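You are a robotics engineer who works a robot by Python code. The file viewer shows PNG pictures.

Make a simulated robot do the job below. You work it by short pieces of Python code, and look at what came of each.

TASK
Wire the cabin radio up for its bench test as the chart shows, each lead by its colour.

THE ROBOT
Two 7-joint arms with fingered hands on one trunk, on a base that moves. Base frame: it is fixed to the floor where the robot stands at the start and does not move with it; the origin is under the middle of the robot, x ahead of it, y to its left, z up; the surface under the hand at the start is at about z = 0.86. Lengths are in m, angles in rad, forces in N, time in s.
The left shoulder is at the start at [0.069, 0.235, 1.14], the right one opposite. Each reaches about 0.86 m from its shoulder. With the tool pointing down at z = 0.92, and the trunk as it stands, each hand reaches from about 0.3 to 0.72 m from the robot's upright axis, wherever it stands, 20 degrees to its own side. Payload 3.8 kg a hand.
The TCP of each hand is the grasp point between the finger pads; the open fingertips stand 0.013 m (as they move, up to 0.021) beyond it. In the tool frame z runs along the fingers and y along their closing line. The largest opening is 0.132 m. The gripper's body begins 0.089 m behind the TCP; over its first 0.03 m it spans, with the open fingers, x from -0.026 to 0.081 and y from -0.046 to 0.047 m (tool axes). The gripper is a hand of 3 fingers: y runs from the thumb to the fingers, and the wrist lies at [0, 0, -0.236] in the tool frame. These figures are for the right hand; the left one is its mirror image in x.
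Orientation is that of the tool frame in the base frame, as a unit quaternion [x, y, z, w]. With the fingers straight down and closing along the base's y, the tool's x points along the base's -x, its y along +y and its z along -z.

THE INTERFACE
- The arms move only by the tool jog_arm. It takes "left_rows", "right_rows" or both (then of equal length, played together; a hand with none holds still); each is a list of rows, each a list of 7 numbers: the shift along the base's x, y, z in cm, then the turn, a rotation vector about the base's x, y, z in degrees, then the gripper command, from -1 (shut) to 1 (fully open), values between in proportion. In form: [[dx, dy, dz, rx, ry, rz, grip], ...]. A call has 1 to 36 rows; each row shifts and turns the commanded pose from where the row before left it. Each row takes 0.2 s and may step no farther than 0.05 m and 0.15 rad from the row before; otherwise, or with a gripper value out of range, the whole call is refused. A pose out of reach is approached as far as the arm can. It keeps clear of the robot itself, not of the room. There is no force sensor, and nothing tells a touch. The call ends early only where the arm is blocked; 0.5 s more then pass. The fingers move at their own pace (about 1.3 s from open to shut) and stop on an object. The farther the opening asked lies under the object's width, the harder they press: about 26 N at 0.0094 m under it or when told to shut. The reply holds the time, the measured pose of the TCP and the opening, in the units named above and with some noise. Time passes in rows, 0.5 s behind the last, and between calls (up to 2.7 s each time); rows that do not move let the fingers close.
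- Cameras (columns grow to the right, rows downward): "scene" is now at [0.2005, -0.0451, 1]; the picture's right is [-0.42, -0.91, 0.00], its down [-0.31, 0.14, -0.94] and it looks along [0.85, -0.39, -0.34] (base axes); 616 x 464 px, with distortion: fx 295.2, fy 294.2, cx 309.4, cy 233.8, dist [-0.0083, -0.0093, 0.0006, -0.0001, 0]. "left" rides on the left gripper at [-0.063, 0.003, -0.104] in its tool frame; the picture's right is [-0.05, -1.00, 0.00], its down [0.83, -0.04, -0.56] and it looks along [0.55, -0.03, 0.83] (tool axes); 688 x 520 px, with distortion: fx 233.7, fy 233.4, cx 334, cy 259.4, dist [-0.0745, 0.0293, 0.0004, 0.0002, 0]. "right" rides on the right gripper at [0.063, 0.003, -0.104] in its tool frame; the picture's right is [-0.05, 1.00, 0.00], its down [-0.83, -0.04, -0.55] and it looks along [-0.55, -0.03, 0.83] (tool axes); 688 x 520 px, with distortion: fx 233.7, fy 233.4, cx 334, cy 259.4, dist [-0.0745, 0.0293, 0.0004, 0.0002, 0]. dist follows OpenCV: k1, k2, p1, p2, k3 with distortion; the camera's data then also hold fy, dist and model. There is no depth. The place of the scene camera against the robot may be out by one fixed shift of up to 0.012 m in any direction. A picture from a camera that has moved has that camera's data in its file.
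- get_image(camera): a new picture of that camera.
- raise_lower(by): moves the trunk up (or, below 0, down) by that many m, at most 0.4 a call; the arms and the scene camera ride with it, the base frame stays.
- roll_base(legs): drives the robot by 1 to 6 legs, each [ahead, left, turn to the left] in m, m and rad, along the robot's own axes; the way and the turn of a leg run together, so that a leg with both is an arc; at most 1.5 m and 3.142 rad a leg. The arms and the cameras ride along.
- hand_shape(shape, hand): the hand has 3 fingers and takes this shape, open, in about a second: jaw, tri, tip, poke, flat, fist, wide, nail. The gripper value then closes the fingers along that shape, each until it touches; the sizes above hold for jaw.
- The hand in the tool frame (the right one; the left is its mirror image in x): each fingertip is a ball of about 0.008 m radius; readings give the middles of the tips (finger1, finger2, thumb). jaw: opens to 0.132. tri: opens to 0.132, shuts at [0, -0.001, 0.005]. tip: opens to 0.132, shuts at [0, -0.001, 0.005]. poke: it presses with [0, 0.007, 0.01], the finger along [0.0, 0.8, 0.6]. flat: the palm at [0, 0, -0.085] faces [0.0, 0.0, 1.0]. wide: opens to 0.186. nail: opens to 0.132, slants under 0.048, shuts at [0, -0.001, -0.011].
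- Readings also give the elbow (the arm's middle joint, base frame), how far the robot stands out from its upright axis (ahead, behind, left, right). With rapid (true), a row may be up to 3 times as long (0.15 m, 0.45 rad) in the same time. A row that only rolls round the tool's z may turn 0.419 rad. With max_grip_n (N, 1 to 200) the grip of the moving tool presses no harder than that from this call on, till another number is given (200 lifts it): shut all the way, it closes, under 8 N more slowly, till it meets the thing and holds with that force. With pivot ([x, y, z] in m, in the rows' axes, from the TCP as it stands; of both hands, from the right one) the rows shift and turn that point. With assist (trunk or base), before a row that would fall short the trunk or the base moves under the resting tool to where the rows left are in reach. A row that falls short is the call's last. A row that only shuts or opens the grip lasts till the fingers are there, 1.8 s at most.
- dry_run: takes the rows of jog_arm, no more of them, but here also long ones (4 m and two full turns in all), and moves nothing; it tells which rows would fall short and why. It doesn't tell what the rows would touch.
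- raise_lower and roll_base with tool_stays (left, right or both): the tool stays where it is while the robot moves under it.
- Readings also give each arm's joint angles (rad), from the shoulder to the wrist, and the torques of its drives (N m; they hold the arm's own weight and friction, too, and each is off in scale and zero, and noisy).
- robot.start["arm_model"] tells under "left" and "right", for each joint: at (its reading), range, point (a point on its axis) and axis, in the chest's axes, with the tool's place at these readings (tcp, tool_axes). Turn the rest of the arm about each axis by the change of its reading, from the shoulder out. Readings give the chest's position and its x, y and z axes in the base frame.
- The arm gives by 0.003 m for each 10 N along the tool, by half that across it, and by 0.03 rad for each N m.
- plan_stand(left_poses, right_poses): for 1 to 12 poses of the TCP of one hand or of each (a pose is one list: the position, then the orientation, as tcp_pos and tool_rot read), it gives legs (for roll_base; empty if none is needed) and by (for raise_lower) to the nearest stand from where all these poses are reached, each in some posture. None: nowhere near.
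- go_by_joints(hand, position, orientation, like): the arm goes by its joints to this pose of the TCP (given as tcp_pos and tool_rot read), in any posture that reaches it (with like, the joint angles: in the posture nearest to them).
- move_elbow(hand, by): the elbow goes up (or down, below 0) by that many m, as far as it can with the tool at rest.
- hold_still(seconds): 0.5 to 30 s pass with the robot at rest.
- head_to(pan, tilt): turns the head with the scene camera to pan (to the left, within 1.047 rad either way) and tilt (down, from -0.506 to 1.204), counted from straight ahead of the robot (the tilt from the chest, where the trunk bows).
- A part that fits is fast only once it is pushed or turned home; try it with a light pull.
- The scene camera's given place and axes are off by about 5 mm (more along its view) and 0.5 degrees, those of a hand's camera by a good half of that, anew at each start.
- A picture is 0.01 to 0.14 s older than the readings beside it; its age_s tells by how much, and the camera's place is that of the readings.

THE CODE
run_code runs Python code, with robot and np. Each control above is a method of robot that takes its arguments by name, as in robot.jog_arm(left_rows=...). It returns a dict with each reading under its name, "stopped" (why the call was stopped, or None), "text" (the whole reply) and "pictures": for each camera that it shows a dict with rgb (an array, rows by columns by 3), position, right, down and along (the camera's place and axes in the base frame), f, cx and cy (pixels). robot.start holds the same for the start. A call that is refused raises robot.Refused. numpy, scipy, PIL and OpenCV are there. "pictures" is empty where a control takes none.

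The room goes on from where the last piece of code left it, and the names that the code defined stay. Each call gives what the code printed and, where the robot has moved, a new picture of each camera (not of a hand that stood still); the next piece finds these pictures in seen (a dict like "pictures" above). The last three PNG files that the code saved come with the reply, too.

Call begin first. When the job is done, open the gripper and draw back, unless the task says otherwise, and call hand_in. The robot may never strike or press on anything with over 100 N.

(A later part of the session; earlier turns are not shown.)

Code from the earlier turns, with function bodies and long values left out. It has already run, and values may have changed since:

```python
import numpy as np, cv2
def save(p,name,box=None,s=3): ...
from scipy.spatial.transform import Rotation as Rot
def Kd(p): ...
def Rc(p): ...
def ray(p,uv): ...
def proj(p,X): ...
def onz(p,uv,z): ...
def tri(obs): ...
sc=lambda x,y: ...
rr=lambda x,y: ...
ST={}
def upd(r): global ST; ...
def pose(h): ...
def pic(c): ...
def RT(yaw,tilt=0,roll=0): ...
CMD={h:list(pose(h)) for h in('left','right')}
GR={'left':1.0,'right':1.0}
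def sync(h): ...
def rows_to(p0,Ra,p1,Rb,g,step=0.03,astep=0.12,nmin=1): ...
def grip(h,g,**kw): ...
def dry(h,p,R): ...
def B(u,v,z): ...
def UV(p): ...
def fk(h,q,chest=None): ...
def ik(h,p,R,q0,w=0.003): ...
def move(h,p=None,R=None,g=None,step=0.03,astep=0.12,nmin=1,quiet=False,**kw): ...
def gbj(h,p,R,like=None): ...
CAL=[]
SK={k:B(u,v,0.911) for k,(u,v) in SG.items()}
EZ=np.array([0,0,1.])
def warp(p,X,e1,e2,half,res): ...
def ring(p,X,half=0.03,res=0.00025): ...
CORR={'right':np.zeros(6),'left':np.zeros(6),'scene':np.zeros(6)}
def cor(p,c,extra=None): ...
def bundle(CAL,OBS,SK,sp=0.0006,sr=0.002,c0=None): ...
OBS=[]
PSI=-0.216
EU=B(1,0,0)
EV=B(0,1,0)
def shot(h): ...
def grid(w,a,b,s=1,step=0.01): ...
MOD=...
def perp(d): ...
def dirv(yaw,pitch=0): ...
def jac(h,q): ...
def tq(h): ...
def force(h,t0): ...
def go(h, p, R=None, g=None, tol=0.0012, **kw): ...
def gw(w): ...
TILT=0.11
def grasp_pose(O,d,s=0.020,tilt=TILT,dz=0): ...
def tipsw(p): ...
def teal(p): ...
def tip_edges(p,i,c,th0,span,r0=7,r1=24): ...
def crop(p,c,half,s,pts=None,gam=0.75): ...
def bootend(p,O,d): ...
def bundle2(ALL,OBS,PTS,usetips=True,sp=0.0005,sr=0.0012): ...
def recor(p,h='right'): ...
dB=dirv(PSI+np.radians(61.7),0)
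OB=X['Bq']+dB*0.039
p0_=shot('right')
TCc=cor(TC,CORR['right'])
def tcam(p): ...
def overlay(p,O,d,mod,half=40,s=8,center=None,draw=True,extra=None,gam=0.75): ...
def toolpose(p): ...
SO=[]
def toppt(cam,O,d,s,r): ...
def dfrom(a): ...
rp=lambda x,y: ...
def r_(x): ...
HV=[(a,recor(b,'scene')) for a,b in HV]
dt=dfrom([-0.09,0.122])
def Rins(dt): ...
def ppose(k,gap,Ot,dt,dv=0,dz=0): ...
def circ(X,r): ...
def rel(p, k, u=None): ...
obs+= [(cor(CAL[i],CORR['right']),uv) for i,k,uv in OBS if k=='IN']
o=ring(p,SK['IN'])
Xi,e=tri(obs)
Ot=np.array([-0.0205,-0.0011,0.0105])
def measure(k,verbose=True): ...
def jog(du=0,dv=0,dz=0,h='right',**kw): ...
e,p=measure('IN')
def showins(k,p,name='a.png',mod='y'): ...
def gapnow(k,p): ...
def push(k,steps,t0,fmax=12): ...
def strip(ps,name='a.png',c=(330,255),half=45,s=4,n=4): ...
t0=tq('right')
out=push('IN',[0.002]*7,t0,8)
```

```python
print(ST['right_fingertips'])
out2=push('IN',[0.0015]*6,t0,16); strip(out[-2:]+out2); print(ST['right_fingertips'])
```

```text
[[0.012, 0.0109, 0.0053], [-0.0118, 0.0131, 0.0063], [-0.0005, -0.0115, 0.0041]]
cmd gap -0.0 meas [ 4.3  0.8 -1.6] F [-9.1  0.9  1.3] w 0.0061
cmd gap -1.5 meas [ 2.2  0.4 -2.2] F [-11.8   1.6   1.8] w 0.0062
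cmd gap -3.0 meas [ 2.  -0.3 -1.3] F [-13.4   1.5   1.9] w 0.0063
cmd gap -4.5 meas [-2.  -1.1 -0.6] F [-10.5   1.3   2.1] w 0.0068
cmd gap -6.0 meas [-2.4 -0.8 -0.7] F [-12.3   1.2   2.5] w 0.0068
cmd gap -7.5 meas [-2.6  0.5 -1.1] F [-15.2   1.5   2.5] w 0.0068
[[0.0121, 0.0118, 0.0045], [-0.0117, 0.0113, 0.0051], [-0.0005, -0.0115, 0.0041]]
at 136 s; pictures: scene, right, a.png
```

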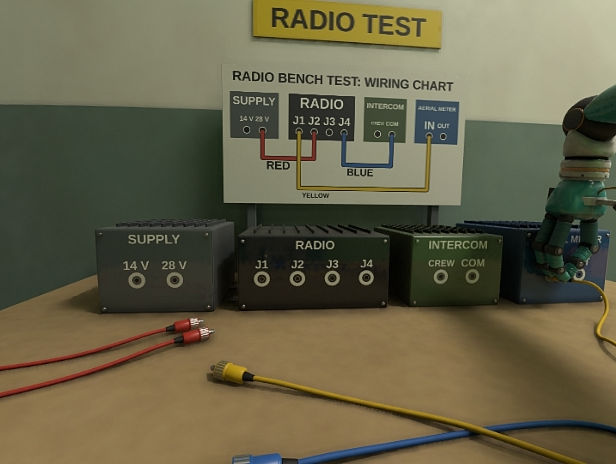

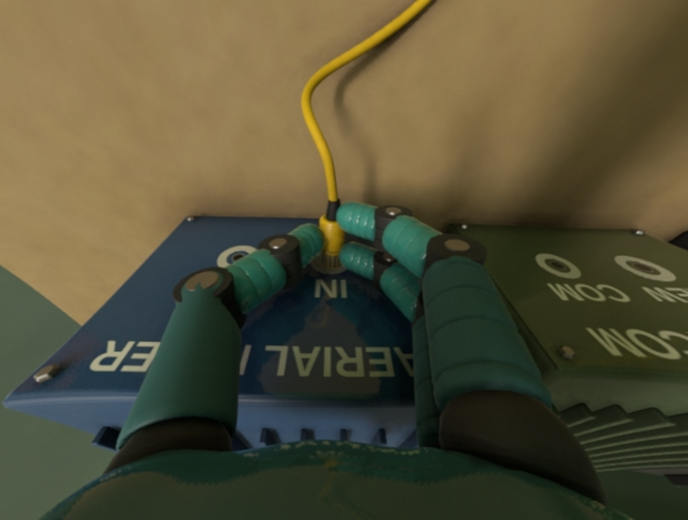

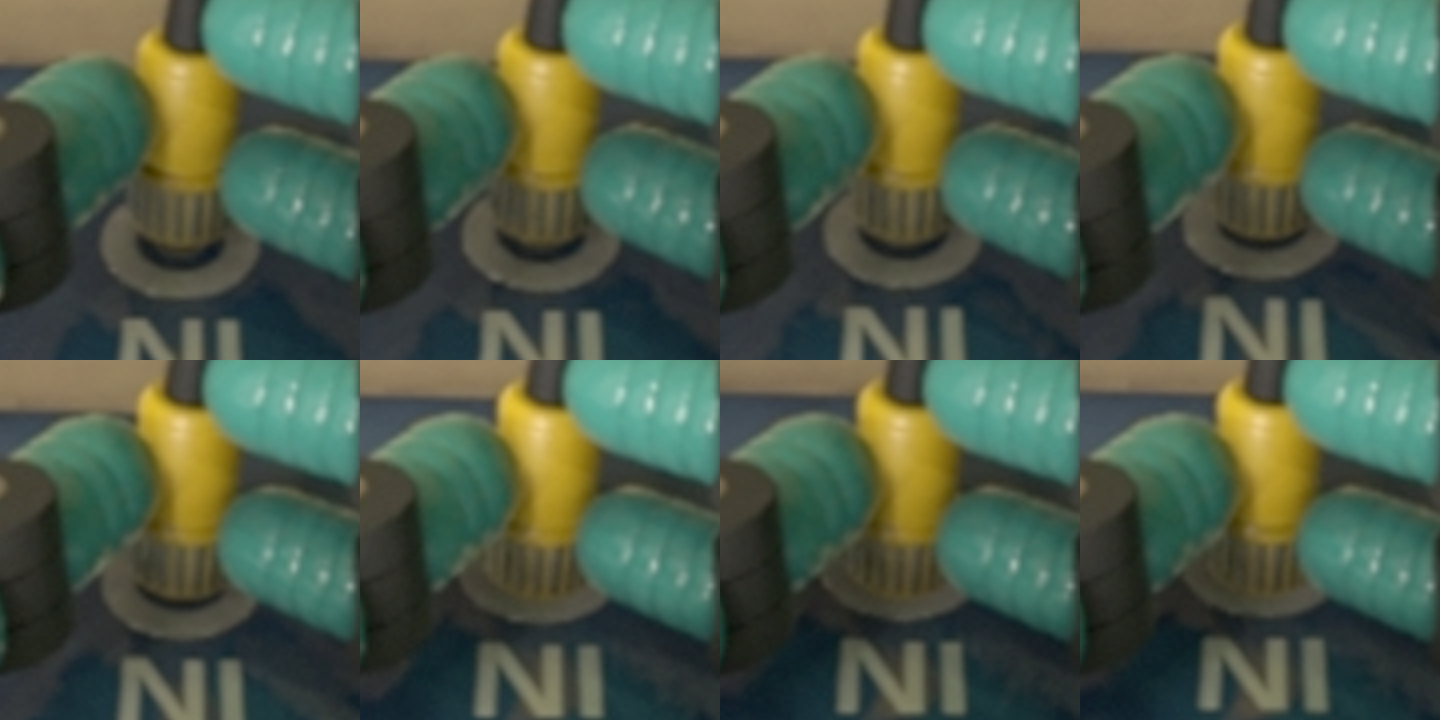

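```python
out3=[]
for i in range(9):
    o_=push('IN',[-0.0015],t0,50); out3+=o_
    if force('right',t0)[0]>3.0: break
strip(out3[-8:])
```

```text
cmd gap -6.0 meas [-2.7  0.4 -1.1] F [-13.2   0.9   3. ] w 0.0068
cmd gap -4.5 meas [-1.9  0.4 -1.1] F [-8.5  0.1  2.5] w 0.0068
cmd gap -3.0 meas [-1.8  0.2 -1.2] F [-6.  -0.5  2.3] w 0.0068
cmd gap -1.5 meas [-1.  -0.8 -2.4] F [-3.6  0.4  1.8] w 0.0065
cmd gap -0.0 meas [-1.3  0.  -2.1] F [-0.8  0.3  1.3] w 0.0064
cmd gap 1.5 meas [-0.4 -0.5 -1.2] F [ 3.2 -0.5  1.7] w 0.007
at 139 s; pictures: scene, a.png
```

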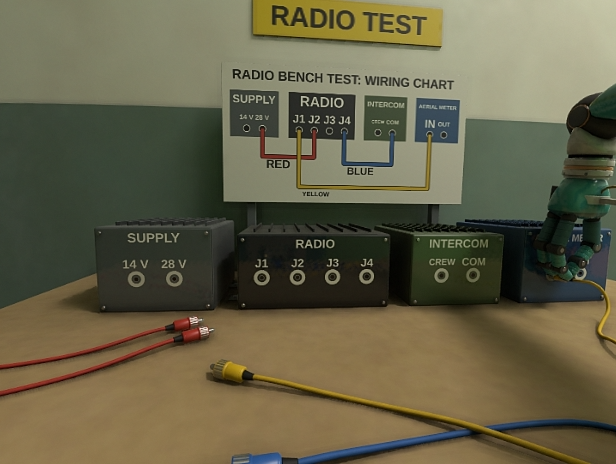

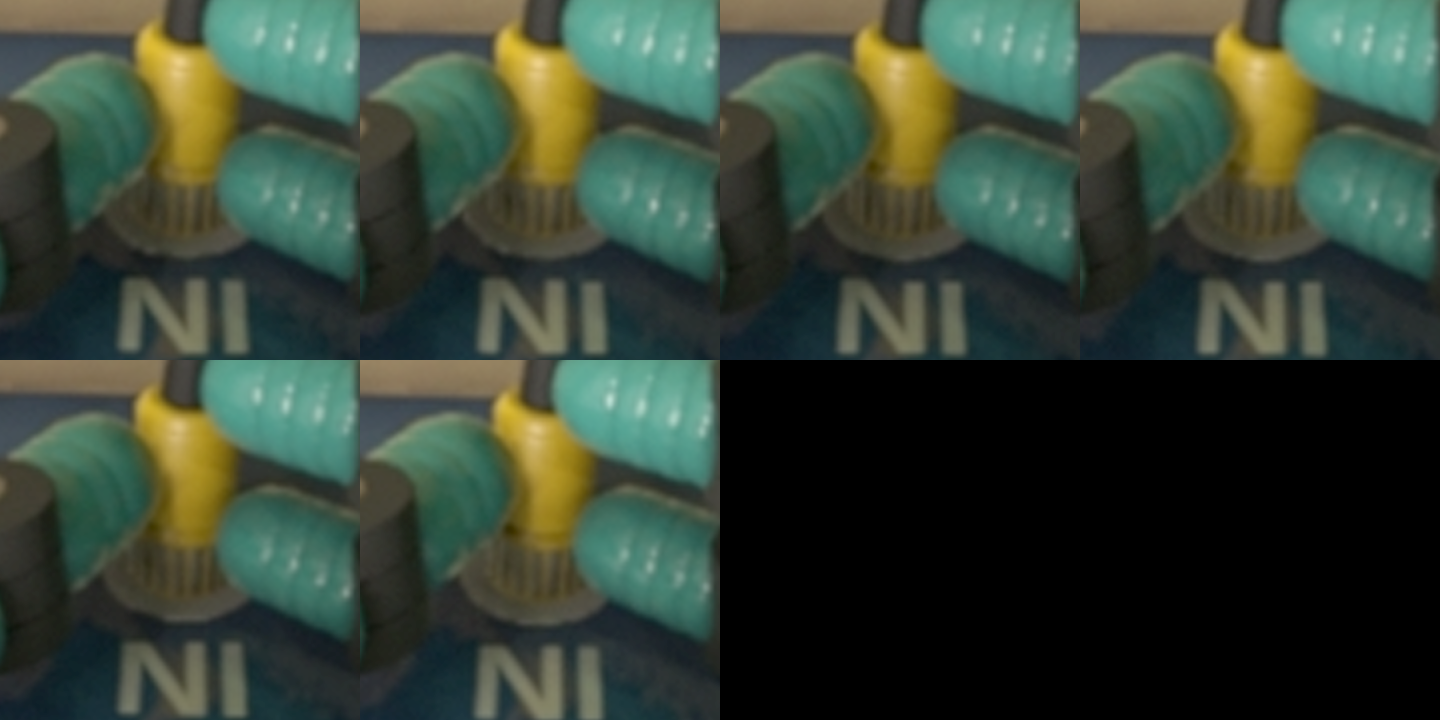

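```python
o1=push('IN',[-0.001],t0,50)
o2=push('IN',[0.003,0.002,0.002],t0,14)
o3=push('IN',[-0.004],t0,50)
move('right',g=gw(0.03),quiet=True); move('right',nmin=3); pa=shot('right')
jog(-0.004,0,0.025,step=0.008); pb=shot('right')
jog(-0.02,0,0.02); grip('right',1)
move('right',B(0.81,-0.63,0.99),RT(PSI+1.0,0.0)); pc=shot('right')
strip(o1+o2+o3+[pa,pb])
save(overlay(pc,SK['IN'],EU,MOD['y'],60,8),'b.png',None,1)
```

```text
cmd gap 2.5 meas [ 0.1 -0.8 -1. ] F [ 3.7 -0.4  1.8] w 0.0071
cmd gap -0.5 meas [-0.5 -0.8 -1.3] F [ 0.7 -0.5  2. ] w 0.0075
cmd gap -2.5 meas [-0.5 -0.5 -1.6] F [-3.3  0.7  0.5] w 0.0075
cmd gap -4.5 meas [-1.6 -0.1 -1.7] F [-7.7  0.5  2. ] w 0.0075
cmd gap -0.5 meas [-0.9 -0.9 -1.5] F [-1.8  0.1  2. ] w 0.0071
right UV [ 0.8205 -0.5703  0.9223] err mm [-0.   1.8 -0.6] deg [-0.03  0.06  0.03] w 0.0293
w 0.1312 [[0.0126, 0.0745, 0.0052], [-0.0117, 0.0743, 0.0048], [0.0003, -0.0765, 0.0042]]
['right hand out of reach, approached as far as the arm can: row 8 (row 8: the arm is stretched; short by 0.007 m and 0.087 rad)']
right UV [ 0.7909 -0.6277  0.9883] err mm [-19.1   2.3  -1.7] deg [ 0.56  0.81 -9.64] w 0.13
Traceback (most recent call last):
  File "code35", line 8, in <module>
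    move('right',B(0.81,-0.63,0.99),RT(PSI+1.0,0.0)); pc=shot('right')
    ~~~~^^^^^^^^^^^^^^^^^^^^^^^^^^^^^^^^^^^^^^^^^^^^
  File "code9", line 17, in move
    if not ok: raise RuntimeError('move failed')
               ^^^^^^^^^^^^^^^^^^^^^^^^^^^^^^^^^
RuntimeError: move failed
at 148 s; pictures: scene, right, left
```

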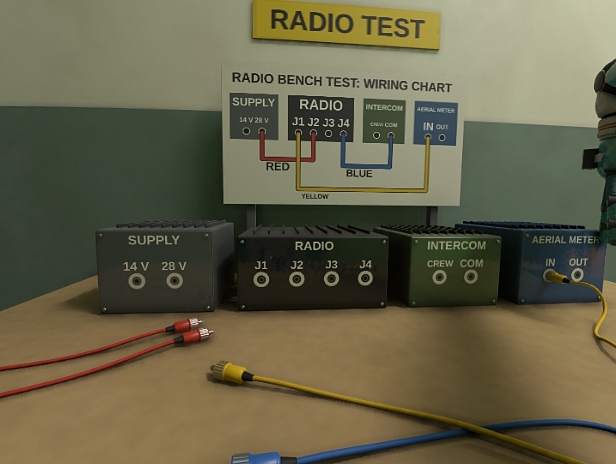

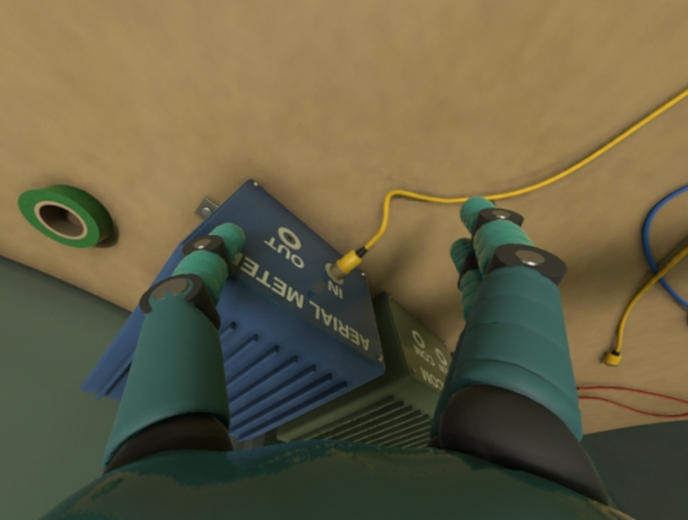

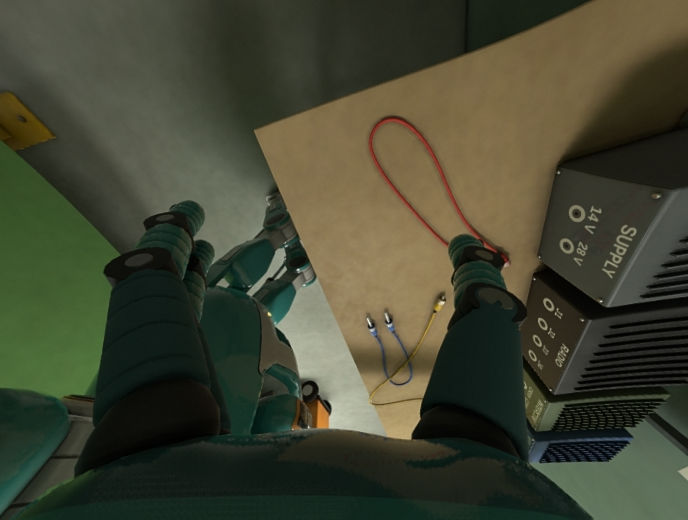

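```python
print(ST['right_fingertips'],ST['right_joint torques'],ST['right_joint angles']); t1=tq('right')
jog(-0.04,0.0,0.005,step=0.01); print(ST['right_fingertips'],ST['right_joint torques'],-force('right',t1))
pc=shot('right'); ps=shot('scene')
for k in('OUT','COM','CREW'):
    for q in(pc,ps):
        o=ring(q,SK[k]); print(k,None if o is None else np.round(UV(o[1]-SK[k])*1000,1))
strip(o1+o2+o3+[pa,pb])
save(np.hstack([overlay(pc,SK['IN'],EU,MOD['y'],45,8),overlay(ps,SK['IN'],EU,MOD['y'],30,12)]),'b.png',None,1)
```

```text
[[0.0126, 0.0745, 0.0052], [-0.0117, 0.0743, 0.0048], [0.0002, -0.0574, 0.0102]] [24.92, -4.81, 5.11, 2.13, 3.84, 8.61, -1.33] [1.892, 0.972, -1.642, 0.082, 1.902, -1.709, -2.869]
[[0.0126, 0.0745, 0.0052], [-0.0117, 0.0743, 0.0048], [0.0002, -0.0901, -0.0052]] [16.23, 1.71, 6.82, -1.61, 0.02, 2.21, -0.56] [-27.0078 -10.7371  15.9994]
OUT [ 0.   1.9 -0.4]
OUT [-0.   0.3  0. ]
COM None
COM [ 0.   0.1 -0.4]
CREW None
CREW [ 0.   0.1 -0.3]
at 150 s; pictures: scene, right, left, a.png, b.png
```

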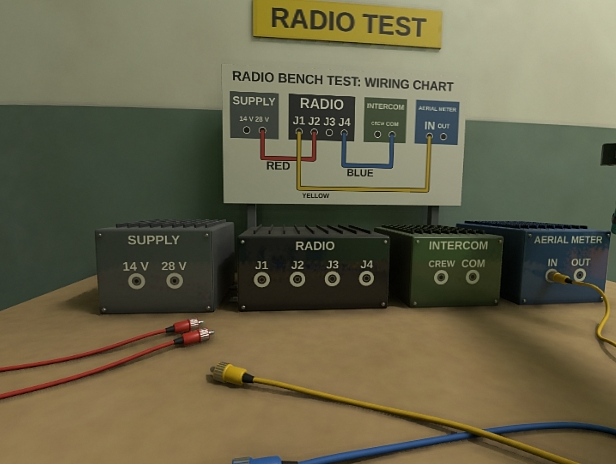

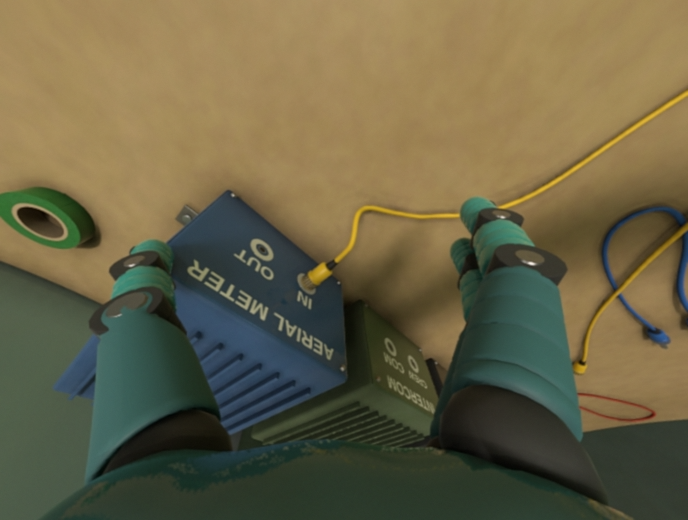

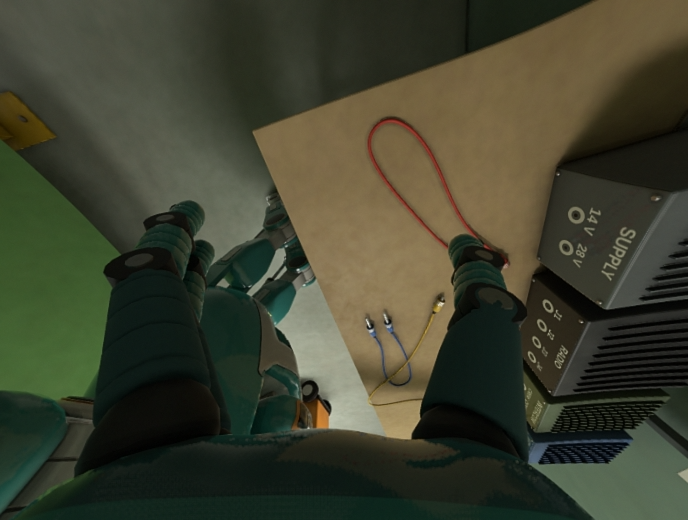

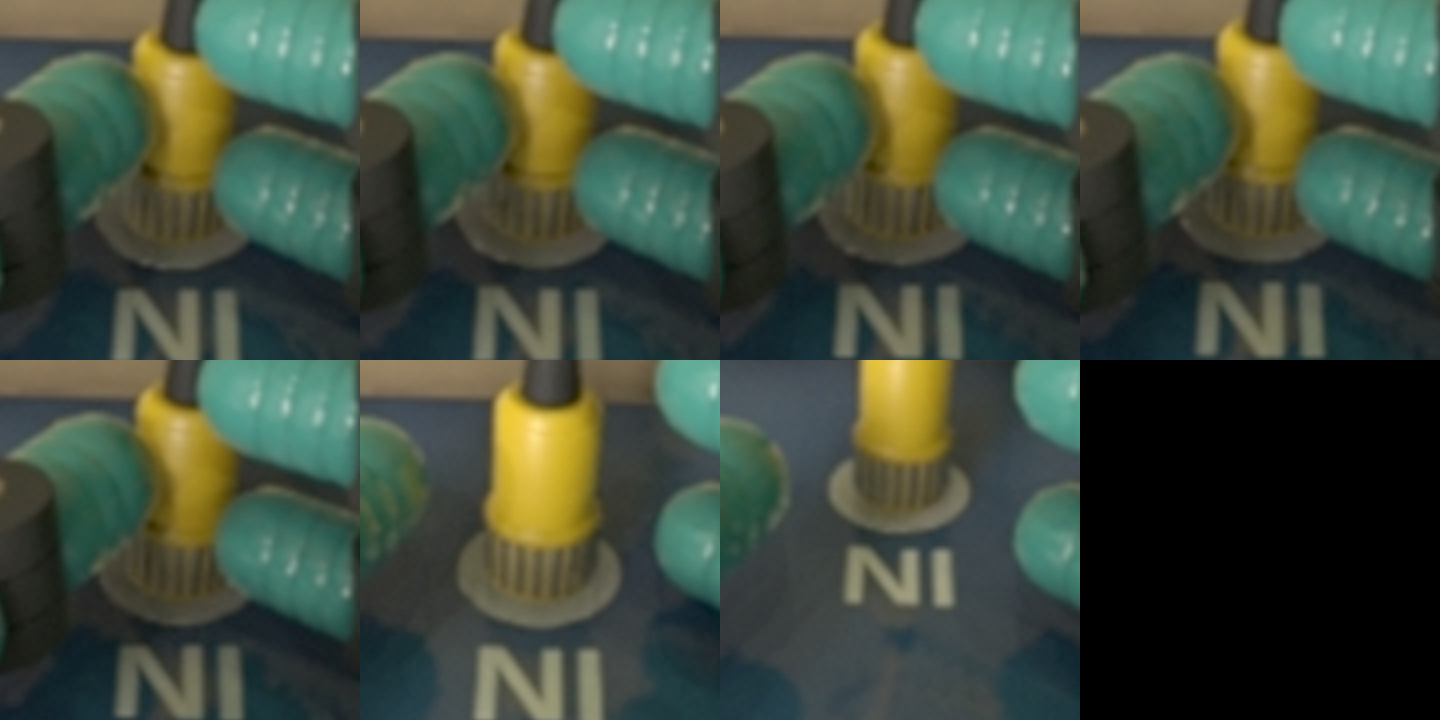

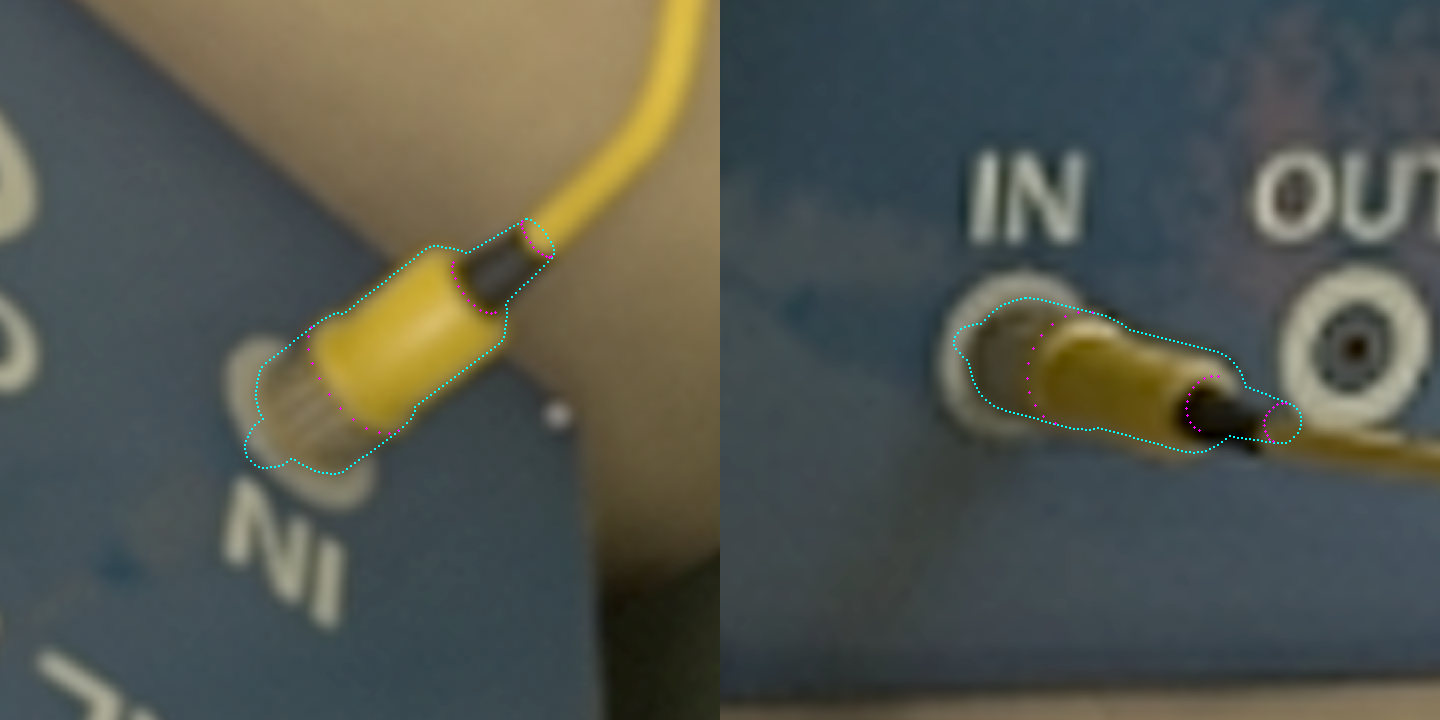

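```python
t,R=pose('right'); print(UV(t),[UV(t+R.apply(x)) for x in ST['right_fingertips']],UV(R.apply([0,0,1])),UV(R.apply([-1,0,0])),ST['right_joint angles'],ST['right_width'])
upd(robot.hold_still(seconds=1)); print(ST['right_fingertips'],ST['right_joint torques'],UV(pose('right')[0]))
pc=shot('right')
w,a,b=warp(pc,SK['IN']+B(0,-0.03,0.03),-EV,-EZ,(0.13,0.09),0.0003); save(grid(w,a,b),'a.png',None,1)
save(crop(pc,(170,260),90,5),'b.png',None,1)
```

```text
[ 0.7619 -0.6202  0.9888] [array([ 0.6968, -0.5818,  0.9838]), array([ 0.7126, -0.5634,  0.9845]), array([ 0.8307, -0.6784,  0.9935])] [ 0.0027  0.011  -0.9999] [0.6437 0.7652 0.0101] [1.936, 1.365, -1.665, 0.859, 1.922, -1.567, -2.545] 0.1313
[[0.0126, 0.0745, 0.0052], [-0.0117, 0.0743, 0.0048], [0.0005, -0.076, 0.0051]] [13.18, 3.86, 4.39, -1.3, 0.04, 0.03, -0.01] [ 0.7677 -0.6203  0.9897]
at 151 s; pictures: scene, right, a.png, b.png
```

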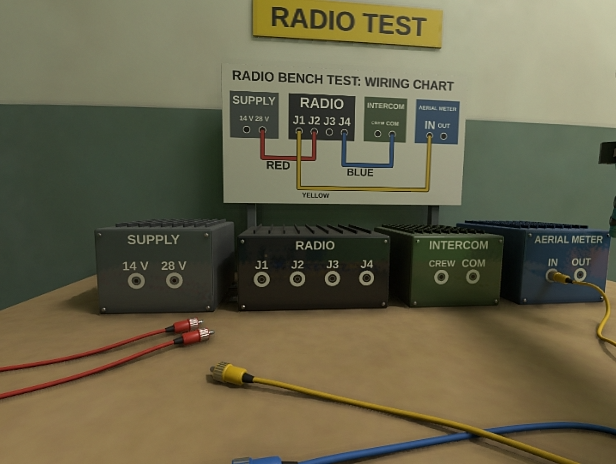

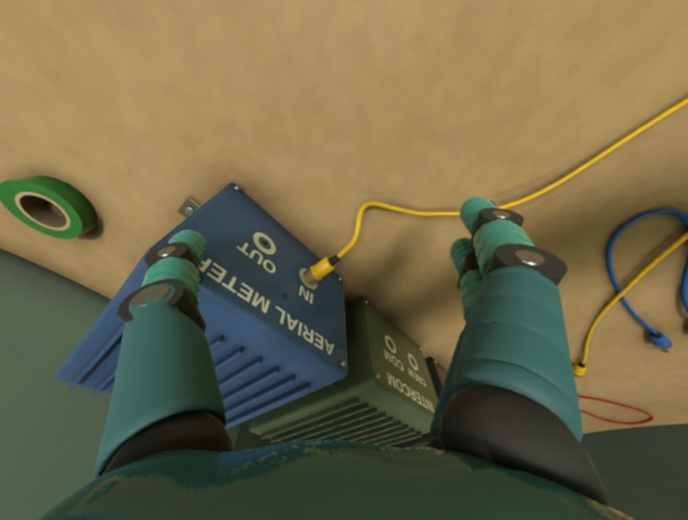

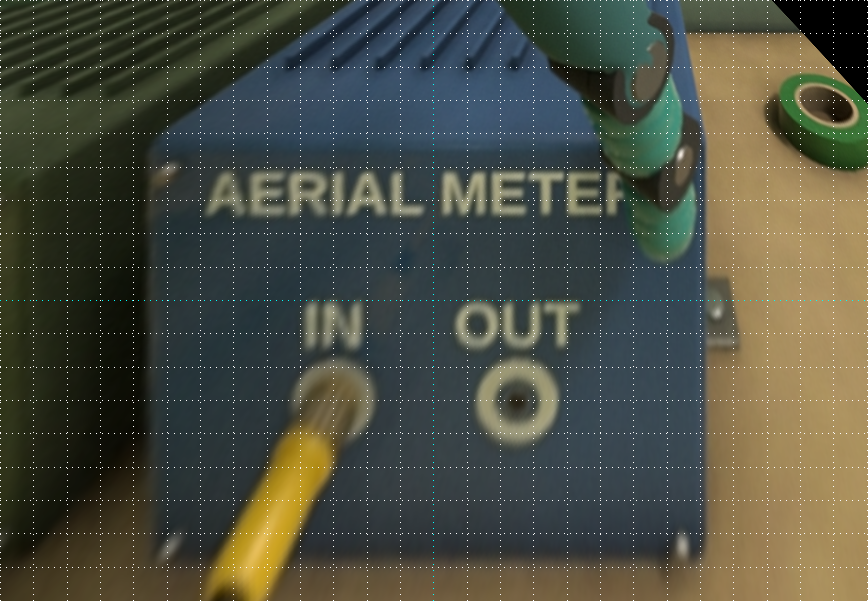

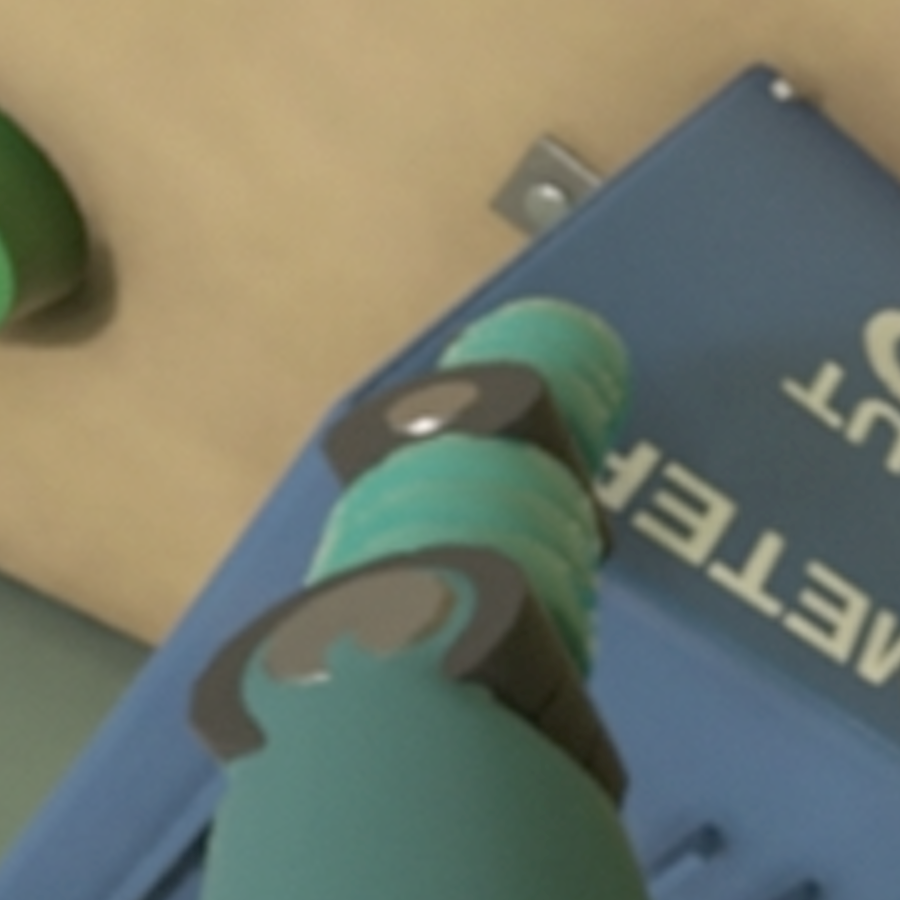

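```python
_move=move
def handpts(g):
    w=(g+1)*0.066; y=w/2+0.009
    P=[]
    for x in(-0.012,0.012):
        P+=[(x,y,0.005,0.008),(x,max(y,0.035),-0.012,0.010),(x,max(y*0.85,0.05),-0.04,0.012),(x,0.04,-0.085,0.014)]
    P+=[(0,-y,0.005,0.008),(0,-max(y,0.035),-0.012,0.010),(0,-max(y*0.85,0.05),-0.04,0.012),(0,-0.04,-0.085,0.014),(0.066,0,-0.11,0.022),(0,0,-0.12,0.035)]
    return np.array(P)
def clearance(p,R,g):
    H=handpts(g); W=np.array([UV(p+R.apply(x[:3])) for x in H])
    du=0.8405-W[:,0]; dz=W[:,2]-1.0
    box=np.where((du>0)&(dz>0),np.hypot(du,dz),np.maximum(du,dz))-H[:,3]
    head=np.linalg.norm(W-np.array([0.35,-0.1,1.03]),axis=1)-0.08-H[:,3]
    return box.min(),(W[:,2]-H[:,3]-0.862).min(),head.min()
def move(h,p=None,R=None,g=None,near=False,**kw):
    if h=='right' and not near:
        p0,Ra=CMD[h]; p1=p0 if p is None else np.array(p,float); Rb=Ra if R is None else R
        gg=max(GR[h],GR[h] if g is None else g); rv=(Rb*Ra.inv()).as_rotvec()
        cs=np.array([clearance(p0+(p1-p0)*s,Rot.from_rotvec(rv*s)*Ra,gg) for s in np.linspace(0,1,15)])
        lim=np.minimum([0.012,0.004,0.02],cs[0]-0.0015)
        if (cs.min(0)<lim).any(): raise RuntimeError('too near (box,table,head) %s'%cs.min(0))
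    return _move(h,p,R,g,**kw)
def jog(du=0,dv=0,dz=0,h='right',**kw): return move(h,CMD[h][0]+B(du,dv,dz),quiet=True,near=True,**kw)
sync('right')
jog(-0.05,0.02,0.03)
move('right',B(0.68,-0.3,1.0),RT(PSI+1.08,0))
def overhead(c,yaw,z=0.90):
    R=RT(yaw,0); return np.array([c[0],c[1],z])+dirv(yaw)*0.045,R
cB=OB-dB*0.015
p_,R_=overhead(cB,PSI+1.08,0.905)
move('right',p_+EZ*0.06,R_); go('right',p_,R_)
def plugview(p,O,d,z,name='a.png',half=(0.05,0.02)):
    d=dirv(np.arctan2(d[1],d[0])); C=O-d*0.015; C[2]=z
    w,a,b=warp(p,C,-d,np.cross(EZ,d),half,0.0001); w=np.uint8(255*(w/255.)**0.7)
    f=lambda x,y:C-d*a[0]*1+(-d)*0*0 if False else C+(-d)*(a[0]+x*0.0001)+np.cross(EZ,d)*(b[0]+y*0.0001)
    return grid(w,a,b,step=0.005),f
pv=shot('right'); im,fpx=plugview(pv,OB,dB,0.869); save(im,'a.png',None,1)
```

```text
right UV [ 0.6804 -0.3005  1.0034] err mm [ 0.4 -0.5  3.4] deg [-0.18 -0.14 -0.07] w 0.1313
right UV [ 0.6779 -0.0262  0.9666] err mm [-1.  -0.7  1.6] deg [-0.25 -0.05 -0.07] w 0.1313
right UV [ 0.6795 -0.0262  0.9053] err mm [ 0.6 -0.7  0.3] deg [-0.25 -0.05 -0.07] w 0.1313
at 159 s; pictures: scene, right, a.png
```

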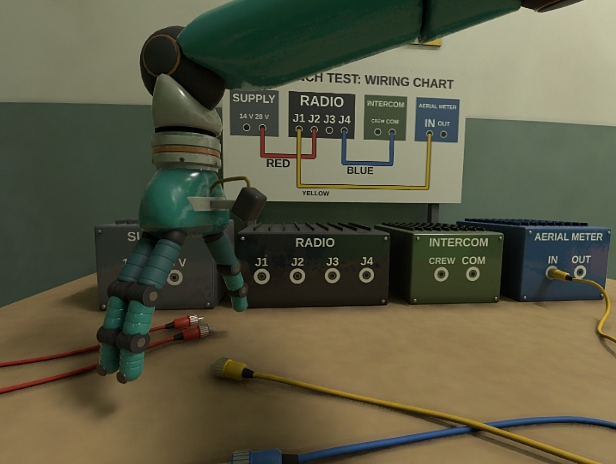

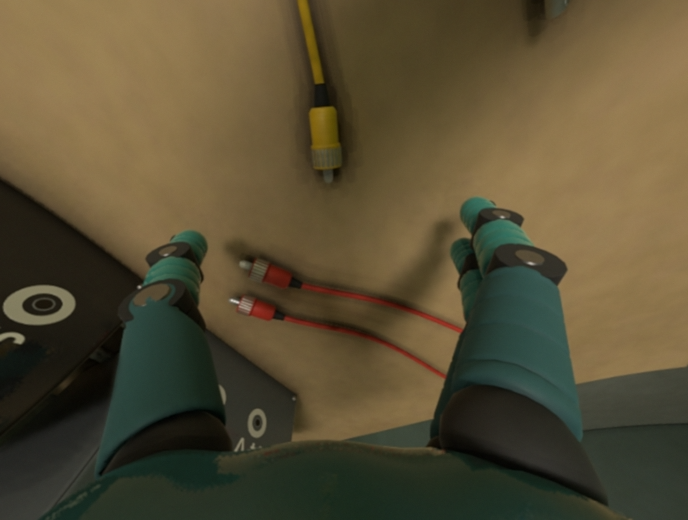

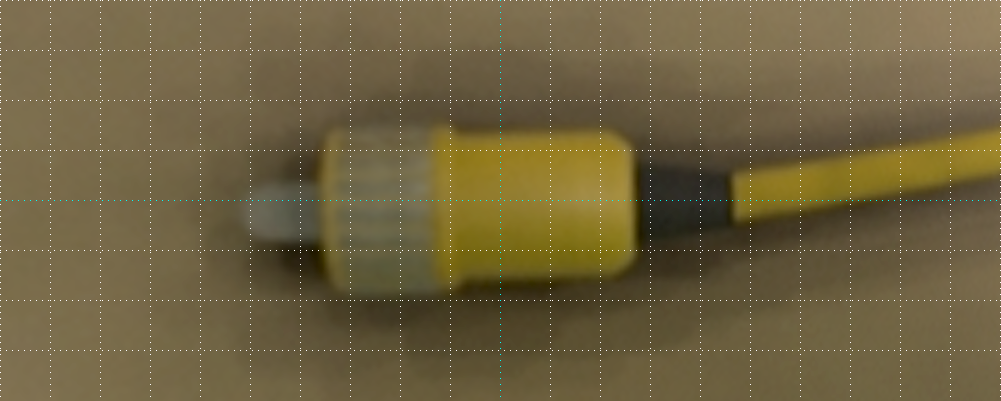

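```python
def located(tip,boot,pin):
    a,b=fpx(*tip),fpx(*boot); L=np.linalg.norm(a-b); d=(a-b)/L
    O=((a-d*pin)+(b+d*0.040))/2; print('L',L,'O',UV(O),'yaw',np.degrees(np.arctan2(d[1],d[0])-PSI)); return O,d
def descend(O,d,s=0.0212,w=0.026,tilt=TILT,ztouch=0.8757):
    R=RT(np.arctan2(d[1],d[0]),tilt); p=O-d*s-R.apply([0,0,0.0045]); p[2]=ztouch
    move('right',p+EZ*0.05,R,quiet=True); grip('right',gw(w)); move('right',nmin=4,quiet=True)
    go('right',p+EZ*0.022,R); move('right',p+EZ*0.008,R,near=True,quiet=True,step=0.008); t0=tq('right')
    for dz in(0.003,0.001,0,-0.001,-0.002,-0.003):
        move('right',p+EZ*dz,R,near=True,quiet=True); F=force('right',t0)
        print(dz,np.round(UV(pose('right')[0]-p)*1000,1),np.round(F,1),ST['right_width'])
        if F[2]>1.8: break
    return shot('right')
O,d=located((243,213),(733,198),0.009)
pre=descend(O,d)
Opre=np.array([-0.0212,0,0.0093]);dpre=dfrom([0,TILT])
save(overlay(tcam(pre),Opre,dpre,MOD['y'],55,8,center=(330,240)),'a.png',None,1)
```

```text
L 0.049022953807374696 O [ 0.6647 -0.05    0.869 ] yaw 63.45340486007162
w 0.0232 [[0.0119, 0.0157, 0.0042], [-0.0121, 0.0164, 0.0042], [-0.0005, -0.0176, 0.0019]]
right UV [ 0.6558 -0.0695  0.8982] err mm [ 0.8 -0.1  0.5] deg [-0.01  0.08 -0.05] w 0.0276
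0.003 [ 0.4 -1.   4.1] [-0.4 -0.8  2.3] 0.0276
at 166 s; pictures: scene, right, a.png
```

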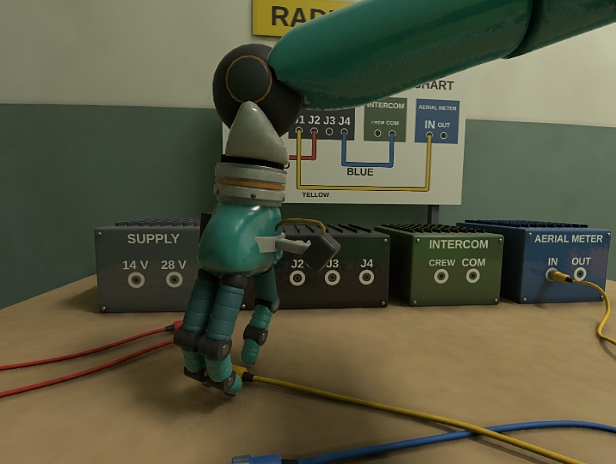

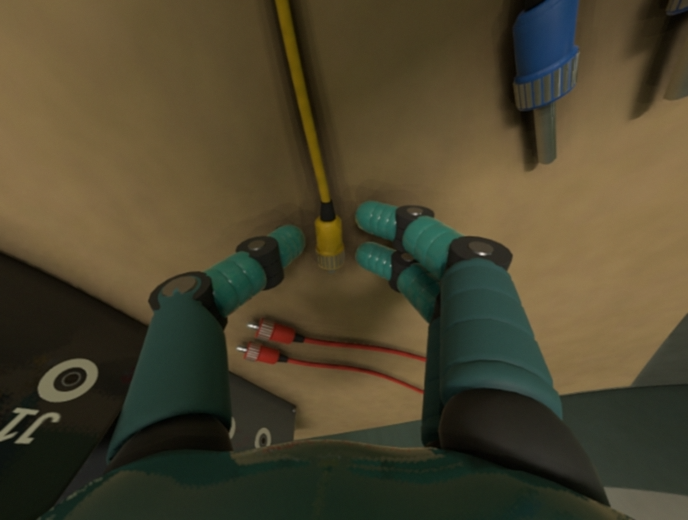

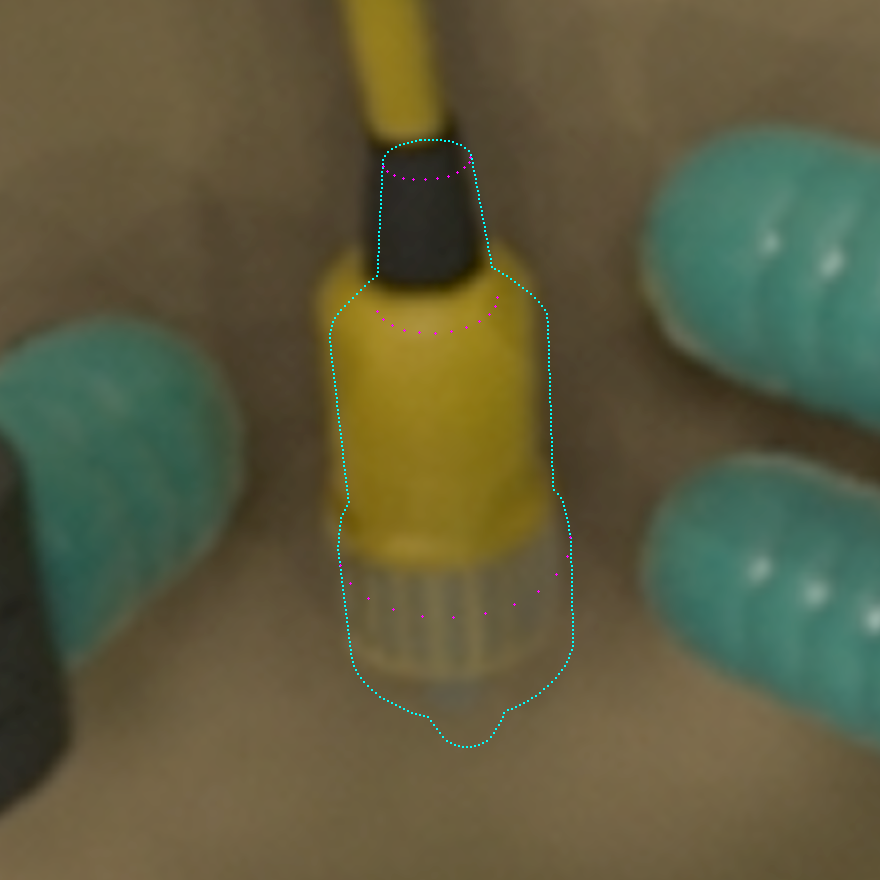

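```python
t0=tq('right')
for i in range(5):
    jog(0,0,-0.001); F=force('right',t0); q=shot('right'); print(UV(toolpose(q)[0]),np.round(F,1),ST['right_width'])
    if F[2]>2.5 and i>=2: break
save(np.hstack([overlay(tcam(x),Opre,dpre,MOD['y'],45,8,center=(330,240)) for x in(q,p0_)]),'a.png',None,1)
```

```text
[ 0.6548 -0.0696  0.8775] [-0.1 -0.   0.1] 0.0276
[ 0.6547 -0.0704  0.8771] [-0.1  0.   0.1] 0.0276
[ 0.6544 -0.0708  0.876 ] [ 0.6  0.7 -1.9] 0.0276
[ 0.6544 -0.0706  0.8757] [-0.1 -0.1  0.2] 0.0276
[ 0.6551 -0.0701  0.8759] [0.1 0.2 0.7] 0.0276
at 168 s; pictures: scene, right, a.png
```

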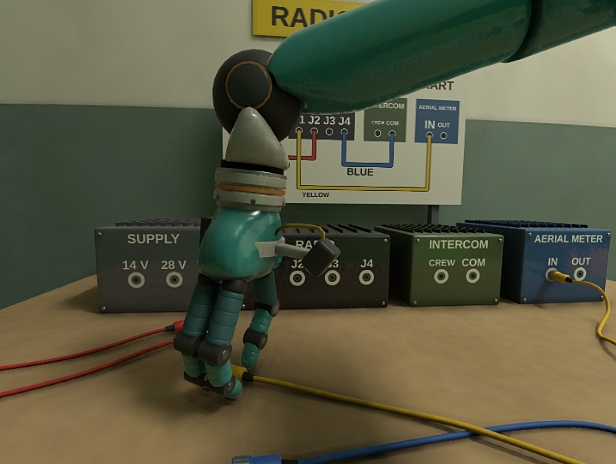

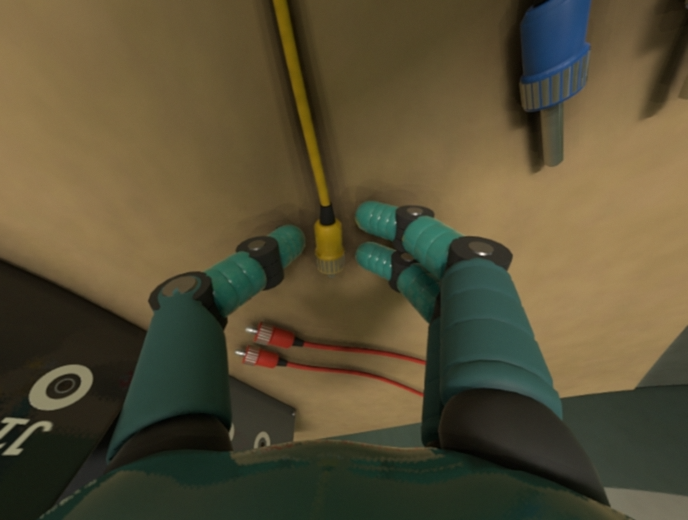

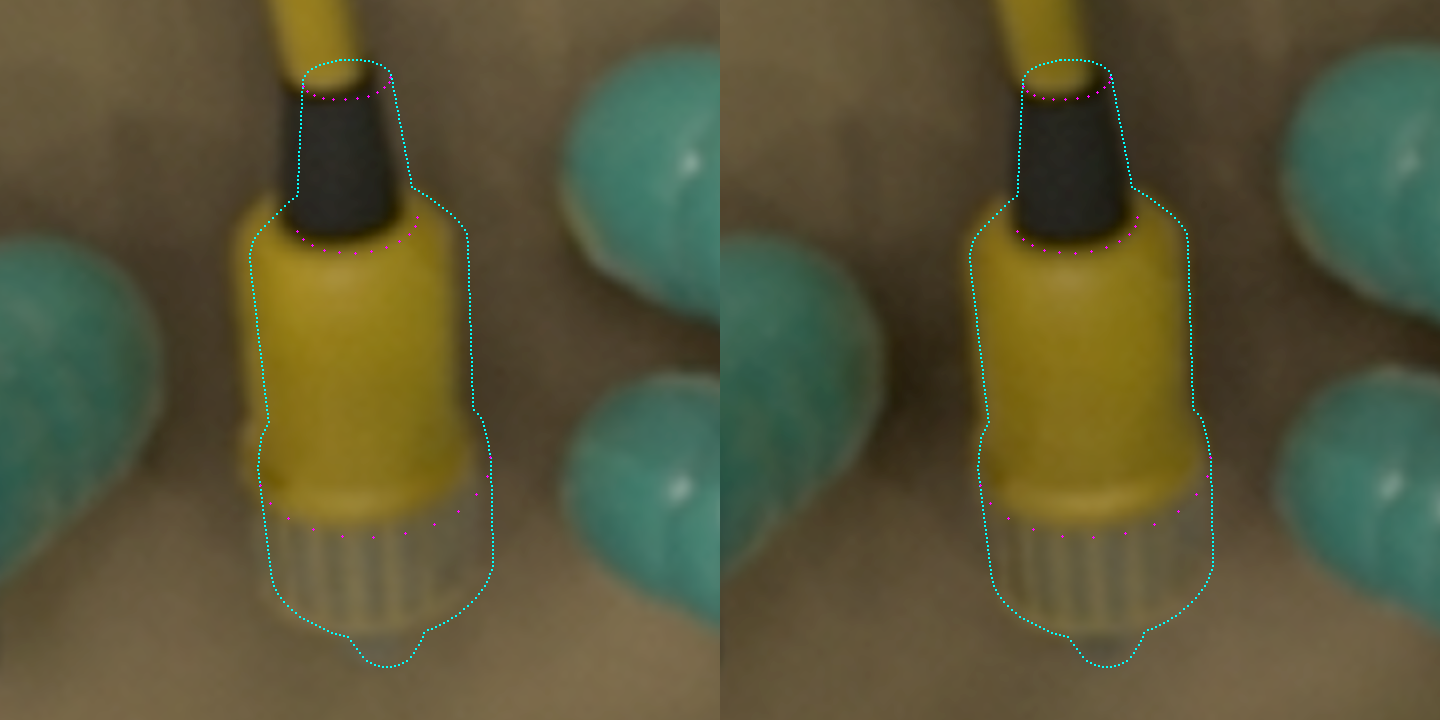

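```python
jog(0,0,-0.0007); print(force('right',t0))
grip('right',-1); g0=shot('right')
jog(0,0,0.02,step=0.005); jog(0,0,0.04,step=0.015); print(ST['right_width'])
def present(poses):
    H=[]
    for (u,v,z,yaw) in poses:
        move('right',B(u,v,z),RT(PSI+yaw,TILT),astep=0.1); H.append((shot('right'),shot('scene')))
    return H
def showH(H,O,d,mod,draw=True):
    ims=[];CT=[]
    for pr,ps in H:
        t,R=toolpose(pr); c_=np.floor(proj(ps,t+R.apply(O-d*0.004))); CT.append(c_)
        ims.append(overlay(ps,t+R.apply(O),R.apply(d),MOD[mod],45,8,center=c_,draw=draw))
    save(np.hstack(ims),'a.png',None,1)
    save(overlay(tcam(H[-1][0]),O,d,MOD[mod],55,8,center=(330,250),draw=draw),'b.png',None,1)
    return CT
H=present([(0.60,-0.15,0.99,1.65),(0.60,-0.13,0.985,2.0)])
Ot=np.array([-0.0205,-0.0008,0.0101]); dt=dfrom([-0.09,0.122])
CT=showH(H,Ot,dt,'y')
```

```text
[0.0785 1.3861 2.1709]
w 0.0114 [[0.0119, 0.0111, 0.0052], [-0.0126, 0.0128, 0.0044], [0.0006, -0.0128, 0.0033]]
0.0
right UV [ 0.5992 -0.153   0.9921] err mm [-0.8 -3.   2.1] deg [-0.02 -0.15  0.12] w 0.0
right UV [ 0.6001 -0.1334  0.9857] err mm [ 0.1 -3.4  0.7] deg [ 0.06 -0.   -0.02] w 0.0
at 176 s; pictures: scene, right, a.png, b.png
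```

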